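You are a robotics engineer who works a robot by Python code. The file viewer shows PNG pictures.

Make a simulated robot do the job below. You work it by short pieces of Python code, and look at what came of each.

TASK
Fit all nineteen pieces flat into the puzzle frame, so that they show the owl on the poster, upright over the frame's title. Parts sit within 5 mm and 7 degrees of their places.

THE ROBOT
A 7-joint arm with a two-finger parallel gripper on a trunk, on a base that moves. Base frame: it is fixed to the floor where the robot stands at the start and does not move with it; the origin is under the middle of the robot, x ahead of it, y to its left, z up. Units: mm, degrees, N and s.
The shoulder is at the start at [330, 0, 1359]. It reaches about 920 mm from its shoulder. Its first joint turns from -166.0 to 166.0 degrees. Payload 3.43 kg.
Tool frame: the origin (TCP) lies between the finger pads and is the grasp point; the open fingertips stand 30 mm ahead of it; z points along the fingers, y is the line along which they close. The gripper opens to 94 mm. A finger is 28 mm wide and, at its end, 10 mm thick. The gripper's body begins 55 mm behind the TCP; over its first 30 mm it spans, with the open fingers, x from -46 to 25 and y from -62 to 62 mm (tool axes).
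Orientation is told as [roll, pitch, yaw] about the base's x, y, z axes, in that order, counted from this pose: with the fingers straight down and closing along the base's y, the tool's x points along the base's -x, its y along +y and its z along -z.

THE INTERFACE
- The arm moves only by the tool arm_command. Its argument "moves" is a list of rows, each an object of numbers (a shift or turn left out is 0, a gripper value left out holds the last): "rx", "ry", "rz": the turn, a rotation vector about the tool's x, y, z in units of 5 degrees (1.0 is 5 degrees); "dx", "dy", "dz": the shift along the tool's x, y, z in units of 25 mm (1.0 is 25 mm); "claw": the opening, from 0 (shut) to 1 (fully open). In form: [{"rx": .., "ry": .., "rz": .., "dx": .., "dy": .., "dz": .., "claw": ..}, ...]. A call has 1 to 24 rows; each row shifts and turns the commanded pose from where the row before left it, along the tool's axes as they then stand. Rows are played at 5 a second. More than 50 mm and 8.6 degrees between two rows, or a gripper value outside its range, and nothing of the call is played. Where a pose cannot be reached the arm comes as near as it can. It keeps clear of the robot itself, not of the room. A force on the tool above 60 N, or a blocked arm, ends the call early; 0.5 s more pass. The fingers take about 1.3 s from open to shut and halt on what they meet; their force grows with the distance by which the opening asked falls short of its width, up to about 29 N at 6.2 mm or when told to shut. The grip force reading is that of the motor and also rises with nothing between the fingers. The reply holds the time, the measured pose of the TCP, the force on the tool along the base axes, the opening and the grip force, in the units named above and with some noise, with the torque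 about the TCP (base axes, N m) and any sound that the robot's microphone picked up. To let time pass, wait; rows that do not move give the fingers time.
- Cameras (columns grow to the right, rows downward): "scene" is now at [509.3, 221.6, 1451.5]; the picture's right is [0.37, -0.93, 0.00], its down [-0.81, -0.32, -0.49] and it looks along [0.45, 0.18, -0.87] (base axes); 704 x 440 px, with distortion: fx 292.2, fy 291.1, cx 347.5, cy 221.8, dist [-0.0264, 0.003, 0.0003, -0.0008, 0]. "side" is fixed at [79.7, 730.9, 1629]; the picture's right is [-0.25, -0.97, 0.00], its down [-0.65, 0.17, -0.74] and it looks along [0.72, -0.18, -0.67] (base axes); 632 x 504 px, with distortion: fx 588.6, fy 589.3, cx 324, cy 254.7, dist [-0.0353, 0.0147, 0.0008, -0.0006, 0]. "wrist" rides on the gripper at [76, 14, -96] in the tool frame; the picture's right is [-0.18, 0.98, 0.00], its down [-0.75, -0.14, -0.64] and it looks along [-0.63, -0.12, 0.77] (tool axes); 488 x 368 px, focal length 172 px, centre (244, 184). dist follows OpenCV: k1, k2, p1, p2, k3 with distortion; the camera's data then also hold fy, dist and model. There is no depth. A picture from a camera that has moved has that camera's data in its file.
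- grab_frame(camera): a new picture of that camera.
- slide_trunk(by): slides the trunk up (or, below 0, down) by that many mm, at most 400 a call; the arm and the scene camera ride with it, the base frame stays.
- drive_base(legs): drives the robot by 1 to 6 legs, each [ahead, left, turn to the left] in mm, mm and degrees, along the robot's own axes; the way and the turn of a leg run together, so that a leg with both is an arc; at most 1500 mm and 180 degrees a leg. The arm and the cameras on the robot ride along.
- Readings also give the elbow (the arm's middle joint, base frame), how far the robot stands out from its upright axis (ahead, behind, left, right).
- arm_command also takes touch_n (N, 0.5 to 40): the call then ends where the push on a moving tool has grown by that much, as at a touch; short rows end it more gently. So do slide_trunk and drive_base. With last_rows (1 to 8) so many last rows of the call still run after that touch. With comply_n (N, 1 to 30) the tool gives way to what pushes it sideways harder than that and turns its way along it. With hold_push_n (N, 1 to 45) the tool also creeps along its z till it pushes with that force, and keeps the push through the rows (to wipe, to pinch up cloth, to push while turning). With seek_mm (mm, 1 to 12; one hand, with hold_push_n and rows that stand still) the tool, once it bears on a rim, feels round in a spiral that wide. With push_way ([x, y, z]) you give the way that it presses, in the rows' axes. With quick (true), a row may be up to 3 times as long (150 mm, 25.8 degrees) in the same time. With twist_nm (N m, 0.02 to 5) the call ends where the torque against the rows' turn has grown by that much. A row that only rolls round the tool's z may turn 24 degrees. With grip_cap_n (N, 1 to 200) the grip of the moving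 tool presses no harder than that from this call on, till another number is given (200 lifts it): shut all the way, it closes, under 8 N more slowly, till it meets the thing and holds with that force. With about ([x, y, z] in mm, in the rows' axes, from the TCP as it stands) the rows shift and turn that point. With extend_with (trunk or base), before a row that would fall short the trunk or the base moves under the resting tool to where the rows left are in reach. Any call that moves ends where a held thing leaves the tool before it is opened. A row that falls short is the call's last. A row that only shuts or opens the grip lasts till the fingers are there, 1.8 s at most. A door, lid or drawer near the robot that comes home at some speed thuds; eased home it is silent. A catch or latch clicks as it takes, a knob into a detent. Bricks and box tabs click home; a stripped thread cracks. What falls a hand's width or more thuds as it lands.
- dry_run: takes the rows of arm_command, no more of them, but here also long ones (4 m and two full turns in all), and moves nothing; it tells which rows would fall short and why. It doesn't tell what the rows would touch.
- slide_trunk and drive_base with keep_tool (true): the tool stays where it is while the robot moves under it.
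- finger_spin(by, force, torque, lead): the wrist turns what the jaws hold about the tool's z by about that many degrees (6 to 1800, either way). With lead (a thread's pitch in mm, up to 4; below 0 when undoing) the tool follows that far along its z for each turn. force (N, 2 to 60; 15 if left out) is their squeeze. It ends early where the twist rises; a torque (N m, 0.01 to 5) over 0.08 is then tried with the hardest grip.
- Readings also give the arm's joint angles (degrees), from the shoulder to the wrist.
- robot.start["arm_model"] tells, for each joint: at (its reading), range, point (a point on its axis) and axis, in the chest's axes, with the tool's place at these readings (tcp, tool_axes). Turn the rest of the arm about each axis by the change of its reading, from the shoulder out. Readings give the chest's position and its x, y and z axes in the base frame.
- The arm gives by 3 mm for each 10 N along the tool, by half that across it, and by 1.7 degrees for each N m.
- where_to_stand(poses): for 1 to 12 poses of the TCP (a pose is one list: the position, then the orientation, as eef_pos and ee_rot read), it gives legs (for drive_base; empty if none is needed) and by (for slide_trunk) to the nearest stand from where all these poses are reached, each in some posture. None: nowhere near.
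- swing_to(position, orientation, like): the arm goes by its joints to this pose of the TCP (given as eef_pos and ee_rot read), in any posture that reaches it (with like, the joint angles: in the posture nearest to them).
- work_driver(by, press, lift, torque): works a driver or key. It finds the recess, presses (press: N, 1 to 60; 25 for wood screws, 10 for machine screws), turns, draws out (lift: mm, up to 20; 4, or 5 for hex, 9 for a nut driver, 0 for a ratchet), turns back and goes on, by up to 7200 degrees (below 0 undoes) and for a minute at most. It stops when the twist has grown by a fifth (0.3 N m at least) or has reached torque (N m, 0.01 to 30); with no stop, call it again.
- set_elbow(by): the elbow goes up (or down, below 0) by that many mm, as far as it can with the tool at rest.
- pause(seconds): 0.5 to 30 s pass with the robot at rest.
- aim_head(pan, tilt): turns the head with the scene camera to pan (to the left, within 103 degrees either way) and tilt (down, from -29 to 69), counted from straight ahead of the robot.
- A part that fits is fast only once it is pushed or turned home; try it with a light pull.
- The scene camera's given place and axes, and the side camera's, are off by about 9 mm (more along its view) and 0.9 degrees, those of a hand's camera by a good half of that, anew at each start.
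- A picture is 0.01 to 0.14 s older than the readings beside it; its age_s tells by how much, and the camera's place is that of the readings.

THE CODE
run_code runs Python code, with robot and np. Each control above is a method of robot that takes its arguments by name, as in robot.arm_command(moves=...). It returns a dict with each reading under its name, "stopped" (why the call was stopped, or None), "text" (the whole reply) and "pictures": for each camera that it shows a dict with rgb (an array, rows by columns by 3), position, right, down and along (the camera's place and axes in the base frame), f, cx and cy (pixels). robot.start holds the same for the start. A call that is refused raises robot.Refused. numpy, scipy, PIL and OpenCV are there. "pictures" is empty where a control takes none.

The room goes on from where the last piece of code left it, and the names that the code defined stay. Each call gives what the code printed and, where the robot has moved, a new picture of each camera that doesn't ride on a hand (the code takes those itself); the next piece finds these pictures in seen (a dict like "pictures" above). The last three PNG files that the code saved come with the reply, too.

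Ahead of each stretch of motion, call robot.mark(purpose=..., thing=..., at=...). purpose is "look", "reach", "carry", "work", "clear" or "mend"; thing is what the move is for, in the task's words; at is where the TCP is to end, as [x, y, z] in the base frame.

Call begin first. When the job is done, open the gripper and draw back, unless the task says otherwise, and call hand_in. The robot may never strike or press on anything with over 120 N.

Request:
begin()

```text
The code runs in /workdir/runs/start0.
time: 0.0
eef_pos: [723.5, -115.6, 1099.8]
ee_rot: [0.0, 0.0, 0.0]
contact_force: [0.8, 0.5, 0.0]
torque: [0.01, 0.03, 0.03]
gripper_width: 93.9
gripper_force: 0.1
joint angles: [-39.4, 75.8, 87.0, 109.7, -77.5, -97.5, -69.1]
elbow: [634.0, 197.9, 1268.8]
trunk travel left (down, up): [-554.0, 56.0]
robot x, y, heading: [-1.7, -1.8, 0.1]
stands out: [830.0, 450.0, 290.0, 290.0]
chest position: [330.6, -0.2, 1358.7]
chest axes: [[1.0, 0.0, -0.0002], [0.0, 1.0, -0.0001], [0.0002, 0.0001, 1.0]]
head pan, tilt: [21.6, 60.7]
at 0 s; pictures: scene, side
```

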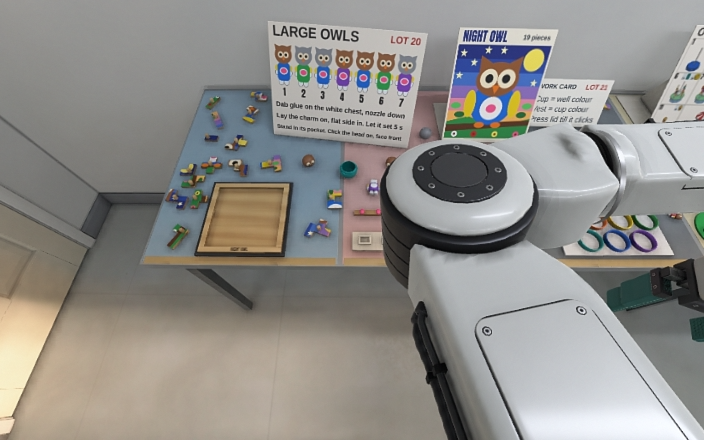

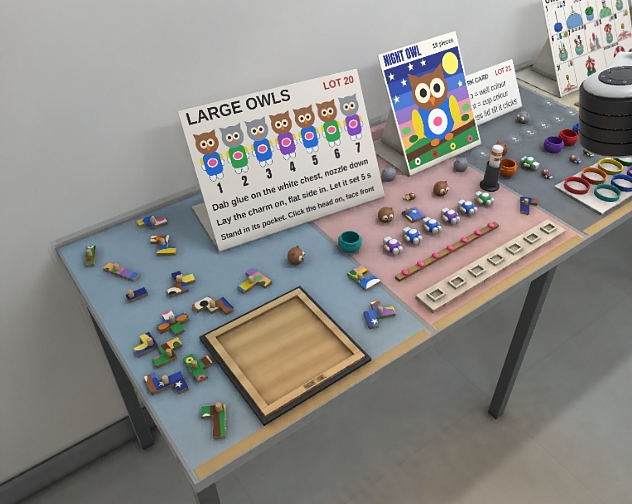

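```python
import os, json
print(os.getcwd())
for k,v in robot.start.items():
    if k=='pictures':
        for c,p in v.items():
            print(c,{a:(b if a!='rgb' else b.shape) for a,b in p.items()})
    else: print(k,v)
print([m for m in dir(robot) if not m.startswith('_')])
from PIL import Image
import cv2
def up(a,s,box=None):
    if box: a=a[box[1]:box[3],box[0]:box[2]]
    return cv2.resize(a,None,fx=s,fy=s,interpolation=cv2.INTER_CUBIC)
def save(n,a): Image.fromarray(a).save(n)
P=robot.start['pictures']
save('a.png',up(P['side']['rgb'],4,(60,190,420,460)))
save('b.png',up(P['scene']['rgb'],5,(140,80,400,280)))
save('c.png',up(P['side']['rgb'],6,(360,20,500,190)))
```

```text
/workdir/runs/start0
stopped None
text time: 0.0
eef_pos: [723.5, -115.6, 1099.8]
ee_rot: [0.0, 0.0, 0.0]
contact_force: [0.8, 0.5, 0.0]
torque: [0.01, 0.03, 0.03]
gripper_width: 93.9
gripper_force: 0.1
joint angles: [-39.4, 75.8, 87.0, 109.7, -77.5, -97.5, -69.1]
elbow: [634.0, 197.9, 1268.8]
trunk travel left (down, up): [-554.0, 56.0]
robot x, y, heading: [-1.7, -1.8, 0.1]
stands out: [830.0, 450.0, 290.0, 290.0]
chest position: [330.6, -0.2, 1358.7]
chest axes: [[1.0, 0.0, -0.0002], [0.0, 1.0, -0.0001], [0.0002, 0.0001, 1.0]]
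head pan, tilt: [21.6, 60.7]
time 0.0
eef_pos [723.5, -115.6, 1099.8]
ee_rot [0.0, 0.0, 0.0]
contact_force [0.8, 0.5, 0.0]
torque [0.01, 0.03, 0.03]
gripper_width 93.9
gripper_force 0.1
joint angles [-39.4, 75.8, 87.0, 109.7, -77.5, -97.5, -69.1]
elbow [634.0, 197.9, 1268.8]
trunk travel left (down, up) [-554.0, 56.0]
robot x, y, heading [-1.7, -1.8, 0.1]
stands out [830.0, 450.0, 290.0, 290.0]
chest position [330.6, -0.2, 1358.7]
chest axes [[1.0, 0.0, -0.0002], [0.0, 1.0, -0.0001], [0.0002, 0.0001, 1.0]]
head pan, tilt [21.6, 60.7]
scene {'position': array([ 509.3,  221.6, 1451.5]), 'right': array([ 0.3682, -0.9298,  0.    ]), 'down': array([-0.8112, -0.3212, -0.4887]), 'along': array([ 0.4544,  0.1799, -0.8725]), 'f': 292.2, 'cx': 347.5, 'cy': 221.8, 'fy': 291.1, 'dist': array([-0.0264,  0.003 ,  0.0003, -0.0008,  0.    ]), 'model': 'radial', 'age_s': 0.123, 'rgb': (440, 704, 3)}
wrist {'position': array([ 646.4, -101.6, 1195.4]), 'right': array([1.850e-01, 9.828e-01, 3.000e-04]), 'down': array([ 0.7536, -0.1421,  0.6418]), 'along': array([ 0.6308, -0.1185, -0.7668]), 'f': 172.5, 'cx': 244.0, 'cy': 184.0, 'age_s': 0.122, 'rgb': (368, 488, 3)}
side {'position': array([  79.7,  730.9, 1629. ]), 'right': array([-0.2488, -0.9686,  0.    ]), 'down': array([-0.6481,  0.1665, -0.7431]), 'along': array([ 0.7197, -0.1849, -0.6692]), 'f': 588.6, 'cx': 324.0, 'cy': 254.7, 'fy': 589.3, 'dist': array([-0.0353,  0.0147,  0.0008, -0.0006,  0.    ]), 'model': 'radial', 'age_s': 0.104, 'rgb': (504, 632, 3)}
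arm_model {'at': [-39.44, 75.78, 87.04, 109.68, -77.52, -97.47, -69.07], 'range': [[-164.0, 164.0], [-66.0, 124.0], [-147.0, 147.0], [2.0, 147.0], [-164.0, 164.0], [-115.0, 115.0], [-172.0, 172.0]], 'point': [[-0.3, -0.1, 100.3], [-0.3, -0.1, 0.3], [83.0, 68.5, -27.0], [301.7, 199.7, -88.9], [373.6, 114.4, -83.3], [392.5, -115.9, -54.2], [392.5, -115.9, -124.2]], 'axis': [[0.0002, 0.0001, -1.0], [0.6352, -0.7723, 0.0001], [0.7487, 0.6158, -0.2455], [-0.1564, -0.1957, -0.9681], [0.3545, -0.926, 0.1299], [-0.9339, -0.3575, -0.0001], [0.0001, 0.0001, -1.0]], 'slides': [False, False, False, False, False, False, False], 'tcp': [392.5, -115.9, -259.2], 'tool_axes': [[-1.0, -0.0003, -0.0001], [-0.0003, 1.0, 0.0001], [0.0001, 0.0001, -1.0]]}
['Refused', 'start']
at 0 s; pictures: a.png, b.png, c.png
```

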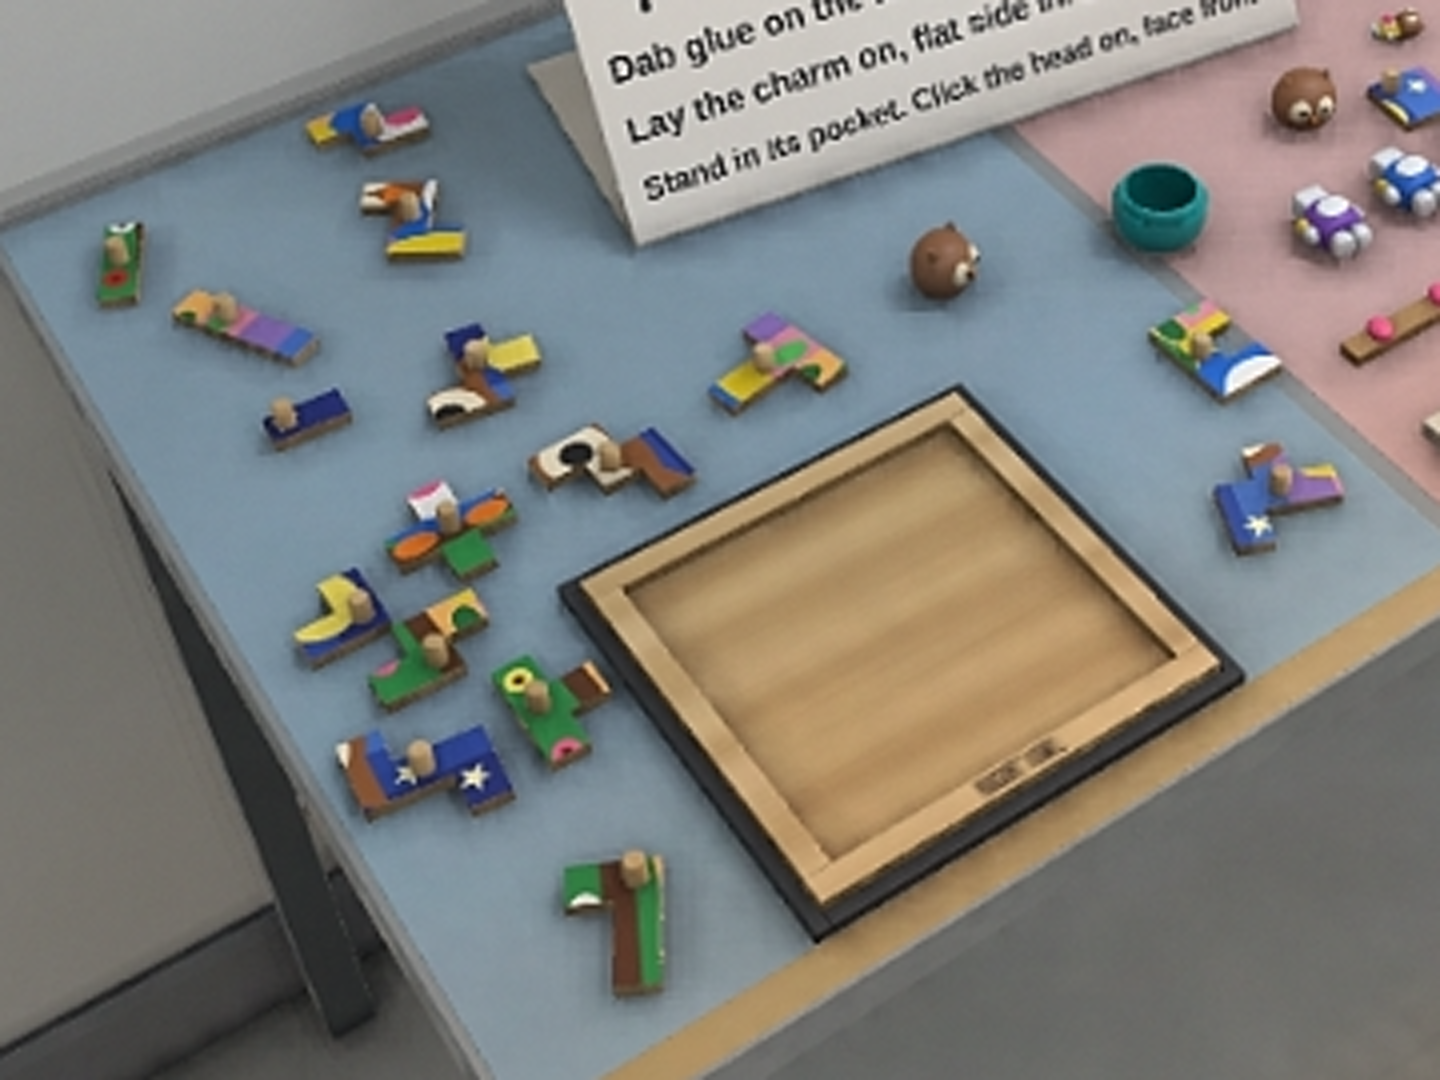

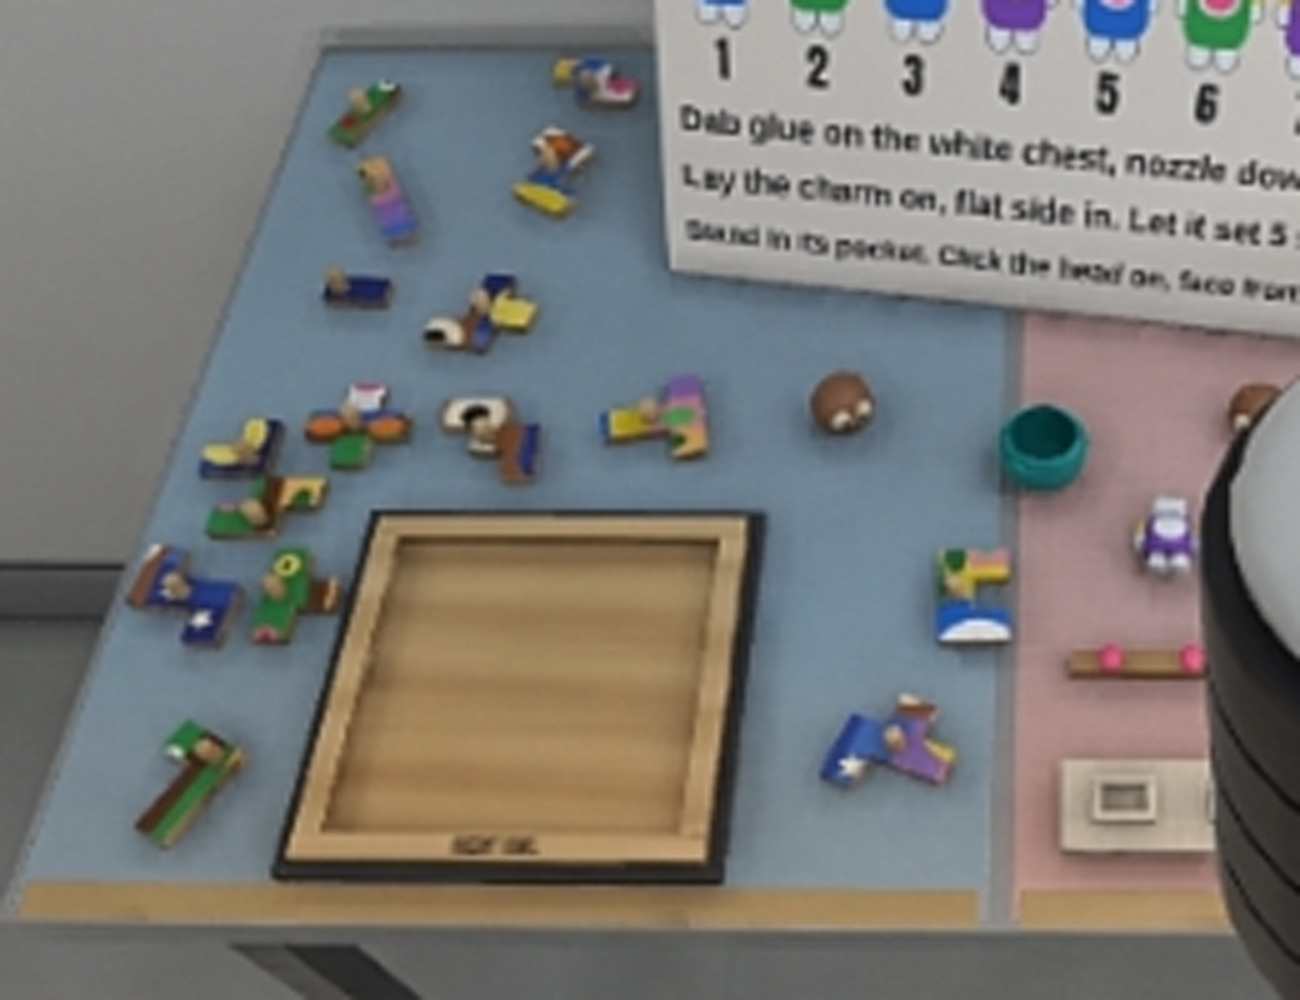

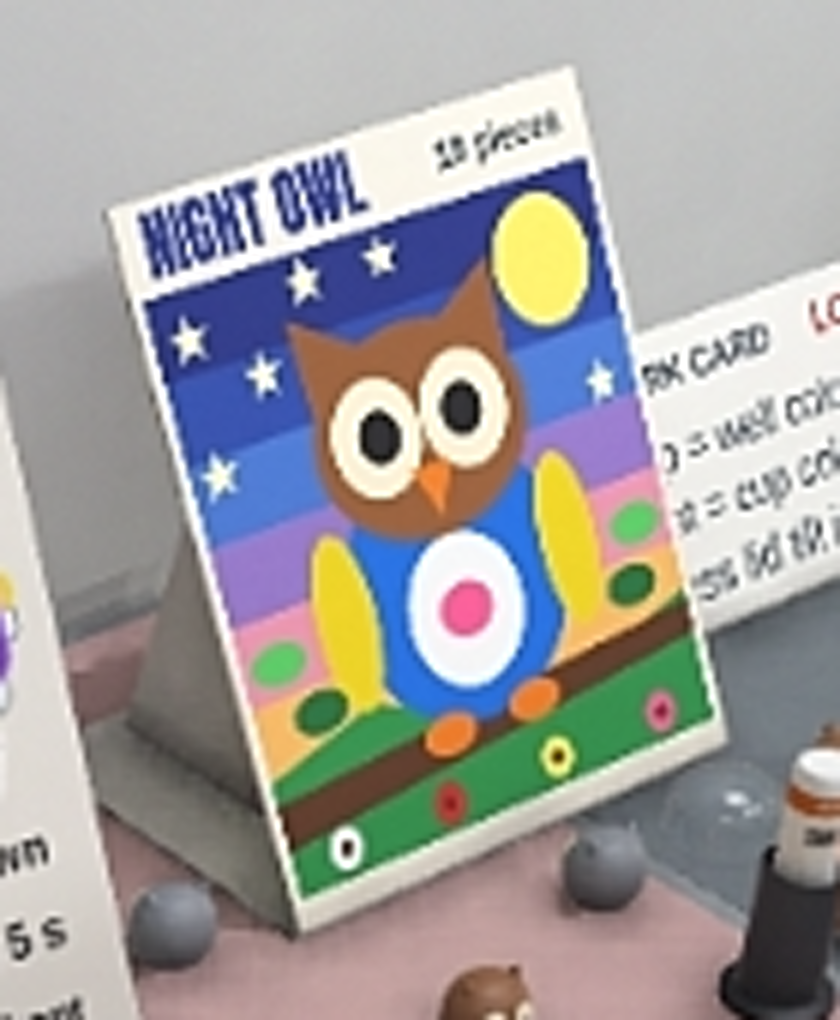

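```python
def grab(cam,n=1):
    acc=None
    for i in range(n):
        r=robot.grab_frame(camera=cam)
        p=r['pictures'][cam]
        acc=p['rgb'].astype(np.float32) if acc is None else acc+p['rgb']
    p=dict(p); p['rgb']=np.clip(acc/n+.5,0,255).astype(np.uint8); p['f32']=acc/n
    return p
import time
t=time.time()
side0=grab('side',8); scene0=grab('scene',8); wrist0=grab('wrist',4)
print(time.time()-t)
r=robot.grab_frame(camera='side'); print(r['text'])
save('a.png',up(side0['rgb'],5,(340,70,632,330)))
save('b.png',up(scene0['rgb'],2))
save('c.png',up(wrist0['rgb'],3))
```

```text
15.70606541633606
taken
at 0 s; pictures: a.png, b.png, c.png
```

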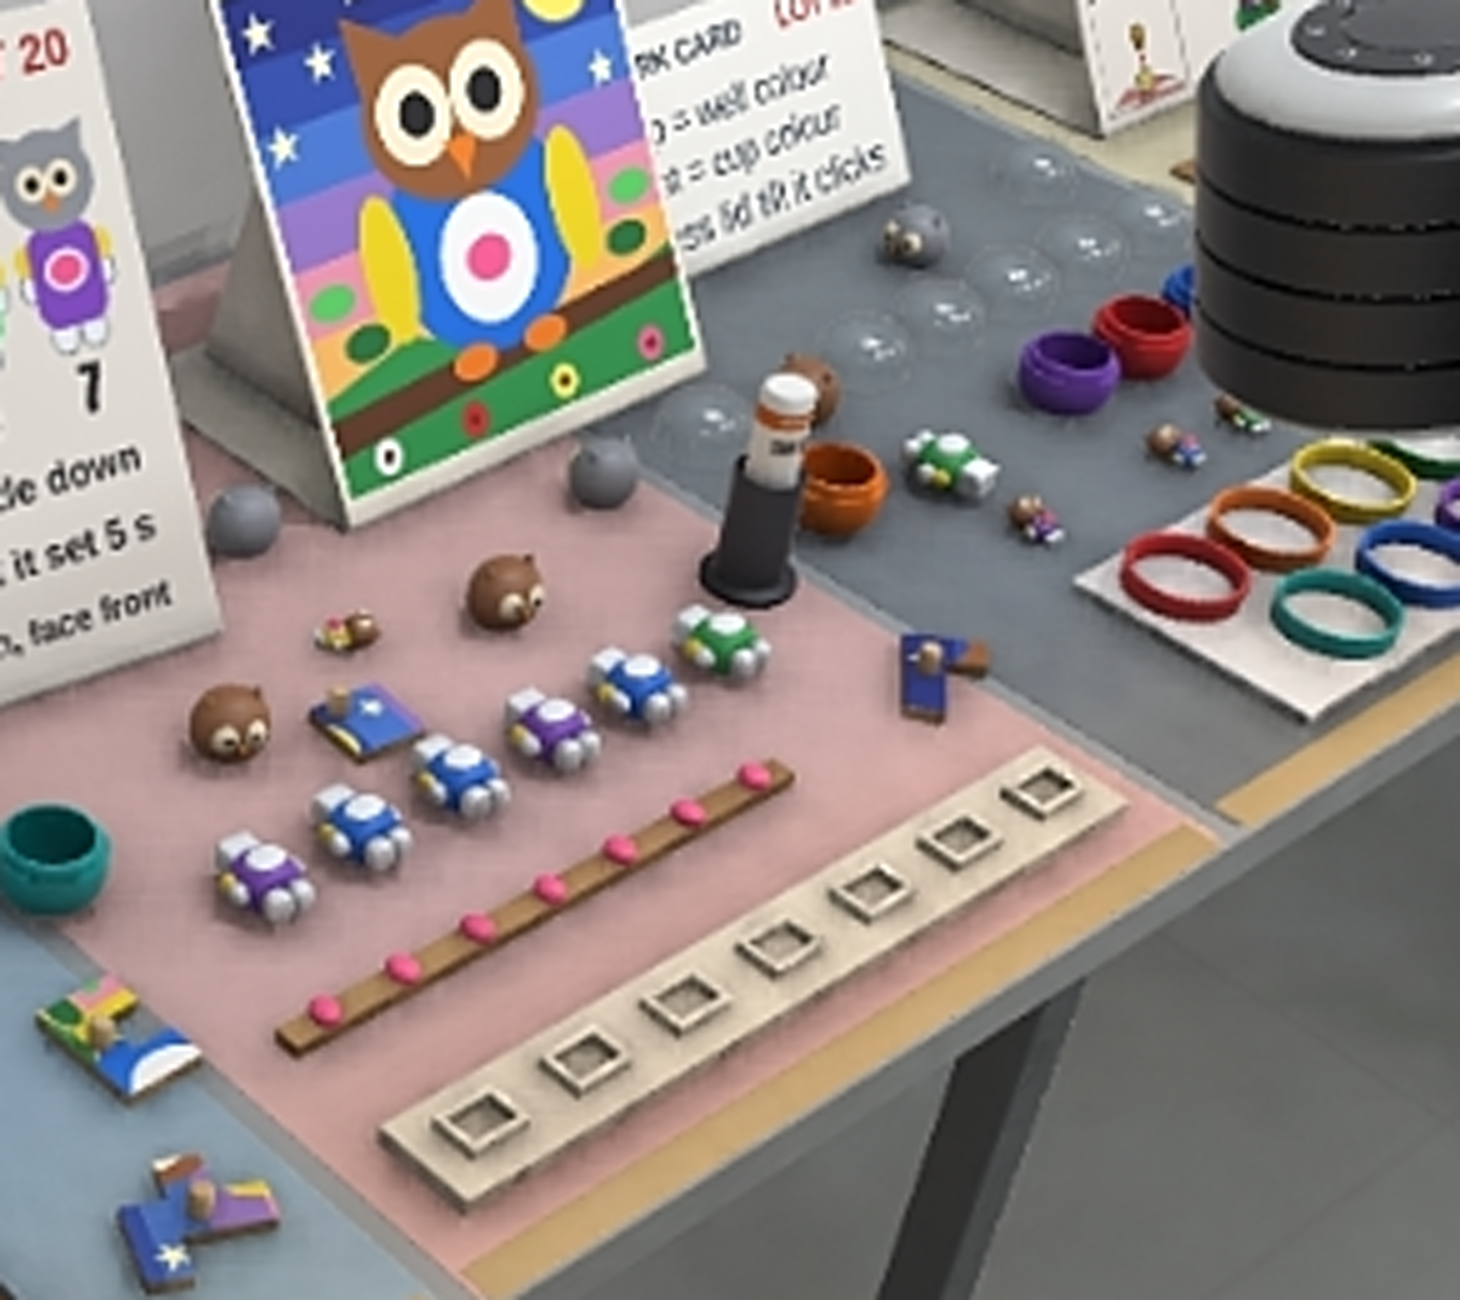

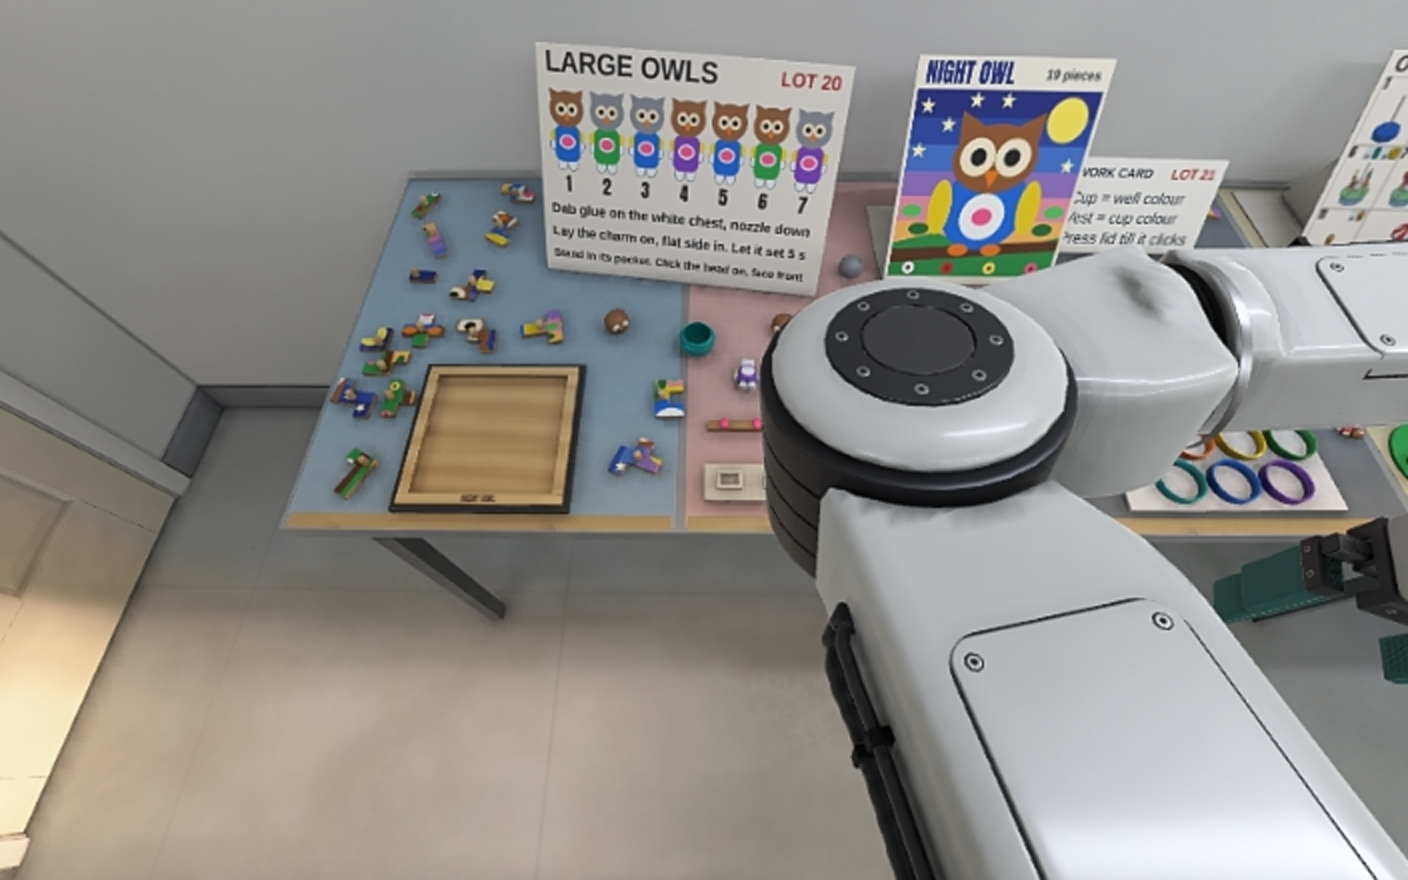

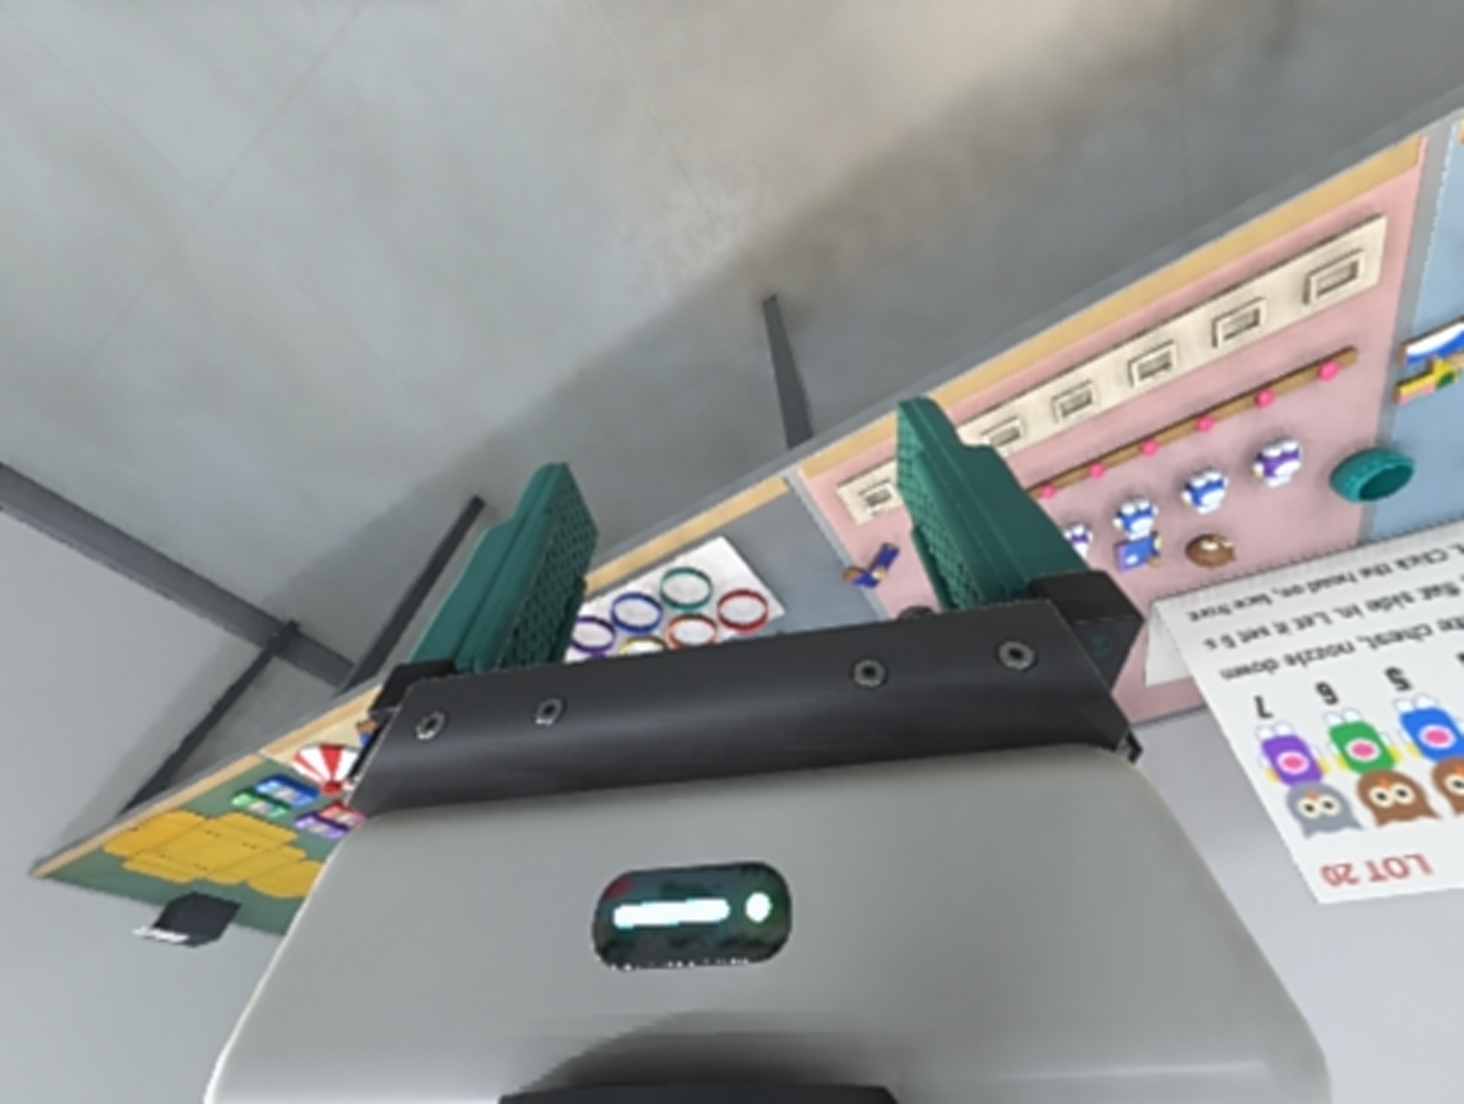

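```python
save('a.png',up(scene0['rgb'],8,(560,70,704,240)))
save('b.png',up(side0['rgb'],8,(480,0,632,140)))
save('c.png',up(wrist0['rgb'],8,(0,200,160,330)))
def K_of(p):
    return np.array([[p['f'],0,p['cx']],[0,p.get('fy',p['f']),p['cy']],[0,0,1.]]), np.array(p.get('dist',np.zeros(5)),float)
def Rof(p): return np.array([p['right'],p['down'],p['along']],float)
def rays(p,uv):
    K,D=K_of(p); uv=np.array(uv,float).reshape(-1,1,2)
    n=cv2.undistortPoints(uv,K,D).reshape(-1,2)
    d=np.c_[n,np.ones(len(n))]@Rof(p)
    return d/np.linalg.norm(d,axis=1)[:,None]
def proj(p,X):
    X=np.array(X,float); sh=X.shape[:-1]; X=X.reshape(-1,3)
    c=(X-p['position'])@Rof(p).T
    x=c[:,0]/c[:,2]; y=c[:,1]/c[:,2]
    K,D=K_of(p); r2=x*x+y*y
    k=1+D[0]*r2+D[1]*r2**2+D[4]*r2**3
    xd=x*k+2*D[2]*x*y+D[3]*(r2+2*x*x); yd=y*k+D[2]*(r2+2*y*y)+2*D[3]*x*y
    return np.stack([K[0,0]*xd+K[0,2],K[1,1]*yd+K[1,2]],-1).reshape(sh+(2,))
def onz(p,uv,z):
    d=rays(p,uv); t=(z-p['position'][2])/d[:,2]
    return p['position']+d*t[:,None]
def tri(obs):
    A=np.zeros((3,3)); b=np.zeros(3)
    for p,uv in obs:
        d=rays(p,[uv])[0]; M=np.eye(3)-np.outer(d,d); A+=M; b+=M@p['position']
    X=np.linalg.solve(A,b)
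    return X,[np.round(proj(p,X)-uv,1) for p,uv in obs]
def a2(u,v): return (60+(u+.5)/4-.5,190+(v+.5)/4-.5)
def b2(u,v): return (140+(u+.5)/5-.5,80+(v+.5)/5-.5)
for n,(s,c) in dict(TL=((560,587),(374,512)),TR=((960,385),(766,513)),BR=((1244,675),(722,880)),BL=((818,938),(273,877)),tabTL=((0,235),(322,45))).items():
    print(n,tri([(side0,a2(*s)),(scene0,b2(*c))]))
```

```text
TL (array([850.41148177, 780.01116375, 758.19130507]), [array([-0.3, -0.4]), array([0.1, 0.4])])
TR (array([935.70783236, 563.79646973, 757.79576403]), [array([-0.1, -0.1]), array([0. , 0.1])])
BR (array([717.55691675, 478.29638847, 758.71663506]), [array([-0.2, -0.2]), array([0. , 0.2])])
BL (array([632.59610477, 694.04948837, 757.26503875]), [array([-0.7, -0.8]), array([0.1, 0.7])])
tabTL (array([1197.92729612, 1065.24294587,  755.58317945]), [array([-1. , -2.4]), array([0.2, 1.7])])
at 0 s; pictures: a.png, b.png, c.png
```

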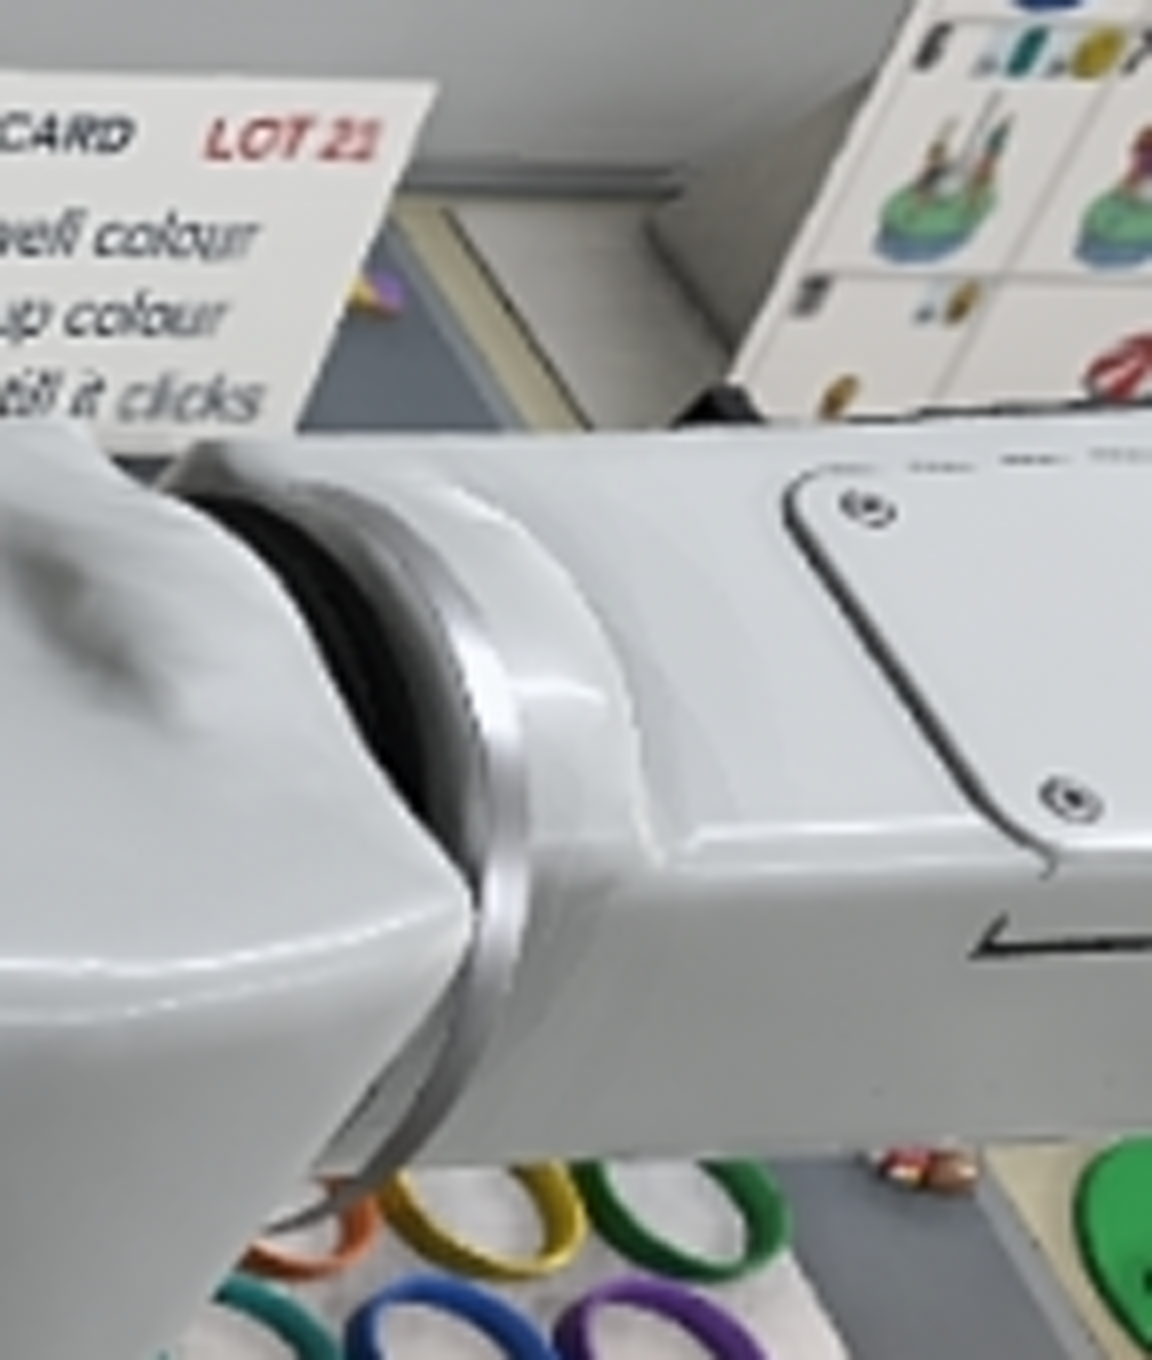

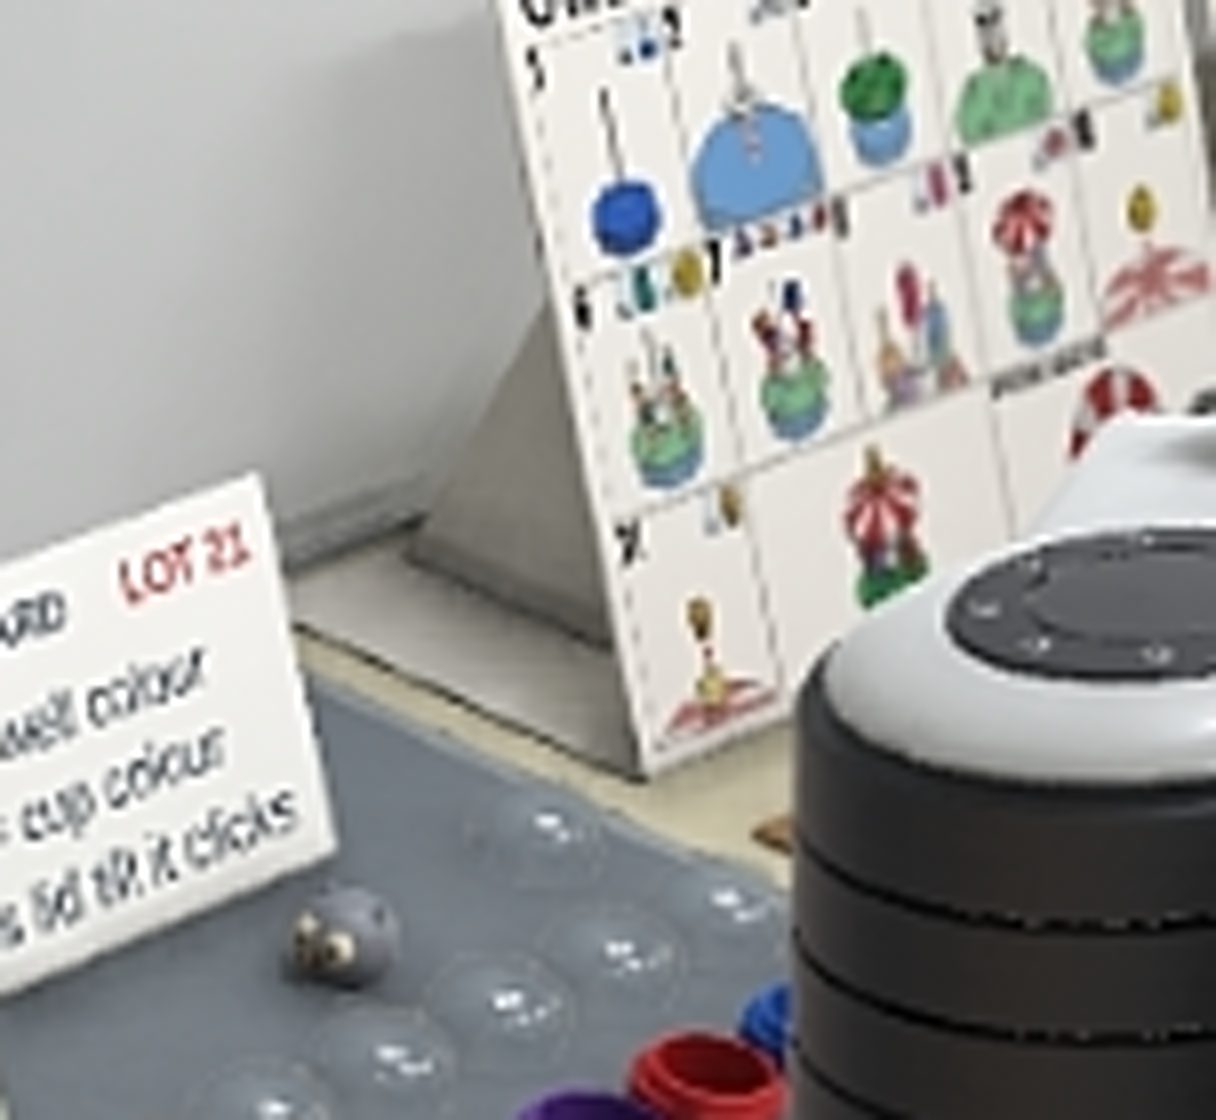

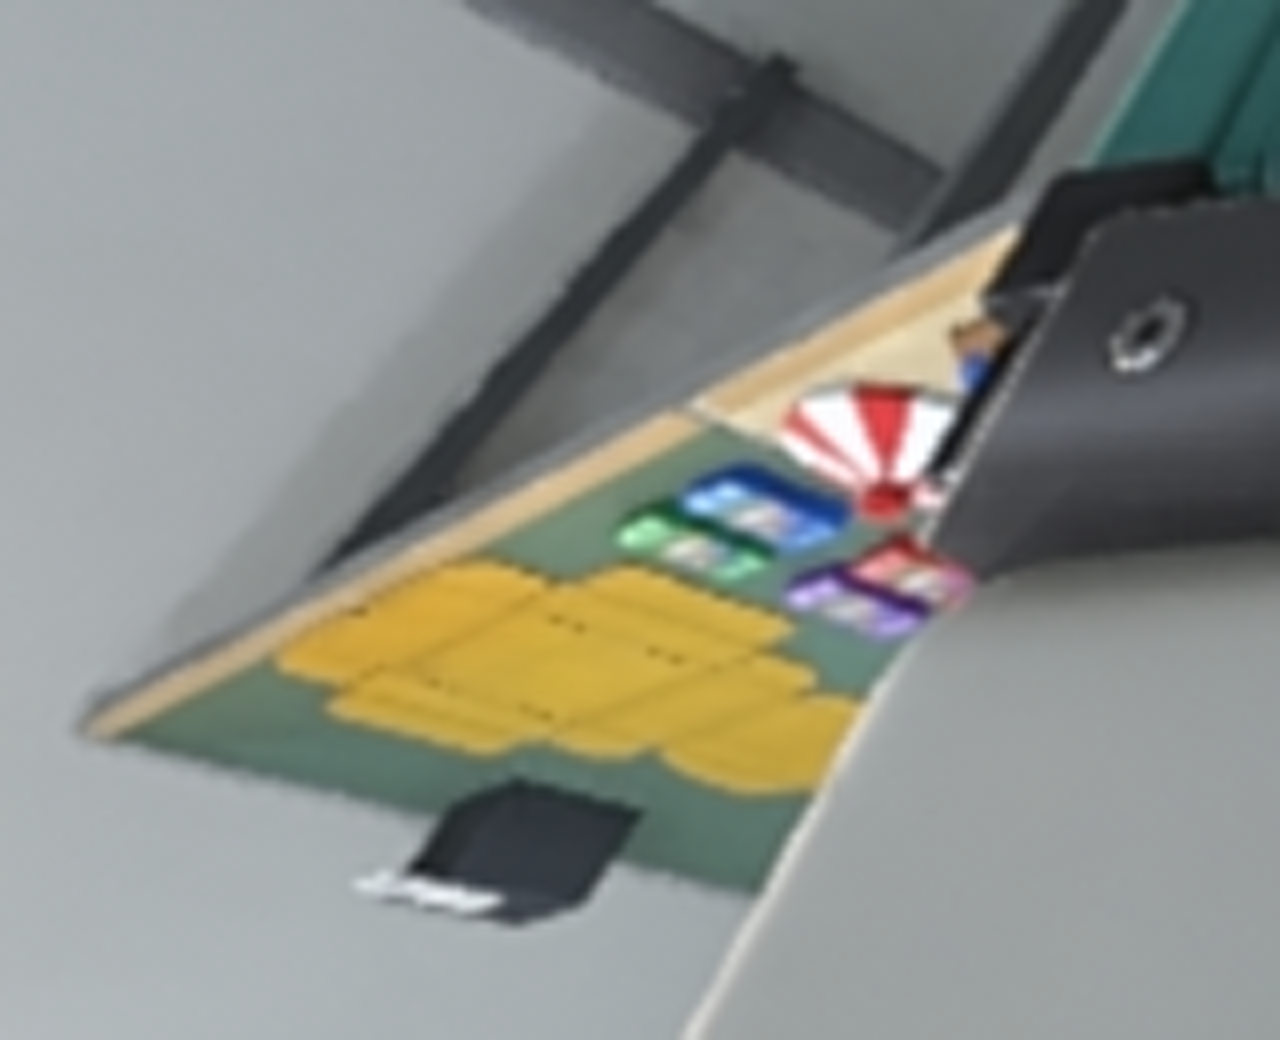

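```python
th0=np.radians(21.6)
U=np.array([np.sin(th0),-np.cos(th0),0]); V=np.array([np.cos(th0),np.sin(th0),0]); Z=np.array([0,0,1.])
def toUV(X): X=np.array(X,float); return np.stack([X@U,X@V],-1)
def fromUV(u,v,z): return u*U+v*V+z*Z
def ortho(p,u0,u1,v0,v1,z,s=2,U_=None,V_=None,img=None,interp=cv2.INTER_CUBIC):
    U_=U if U_ is None else U_; V_=V if V_ is None else V_
    us=u0+(np.arange(int((u1-u0)*s))+.5)/s; vs=v1-(np.arange(int((v1-v0)*s))+.5)/s
    uu,vv=np.meshgrid(us,vs)
    X=uu[...,None]*U_+vv[...,None]*V_+z*Z
    m=proj(p,X).astype(np.float32)
    behind=((X-p['position'])@np.array(p['along']))<10
    m[behind]=-100
    return cv2.remap(p['rgb'] if img is None else img,m[...,0],m[...,1],interp)
def grid(im,u0,u1,v0,v1,s,step=50):
    im=im.copy()
    for u in np.arange(np.ceil(u0/step)*step,u1,step):
        x=int((u-u0)*s); cv2.line(im,(x,0),(x,8),(255,0,0),1); cv2.putText(im,str(int(u)),(x-15,20),0,.4,(255,0,0),1)
        for v in np.arange(np.ceil(v0/step)*step,v1,step):
            cv2.drawMarker(im,(x,int((v1-v)*s)),(255,0,0),cv2.MARKER_CROSS,5,1)
    for v in np.arange(np.ceil(v0/step)*step,v1,step):
        y=int((v1-v)*s); cv2.putText(im,str(int(v)),(2,y+4),0,.4,(255,0,0),1)
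    return im
B=(-600,0,800,1550)
save('a.png',grid(ortho(side0,*B,759,2),*B,2))
save('b.png',grid(ortho(scene0,*B,759,2),*B,2))
B=(-200,1000,800,1550)
save('c.png',np.vstack([grid(ortho(side0,*B,755,1),*B,1,100),grid(ortho(scene0,*B,755,1),*B,1,100)]))
print(toUV([0,0,0]),toUV([330,0,0]),toUV([723,-115,0]))
```

```text
[0. 0.] [121.48110239 306.82624034] [373.07834747 629.89407574]
at 0 s; pictures: a.png, b.png, c.png
```

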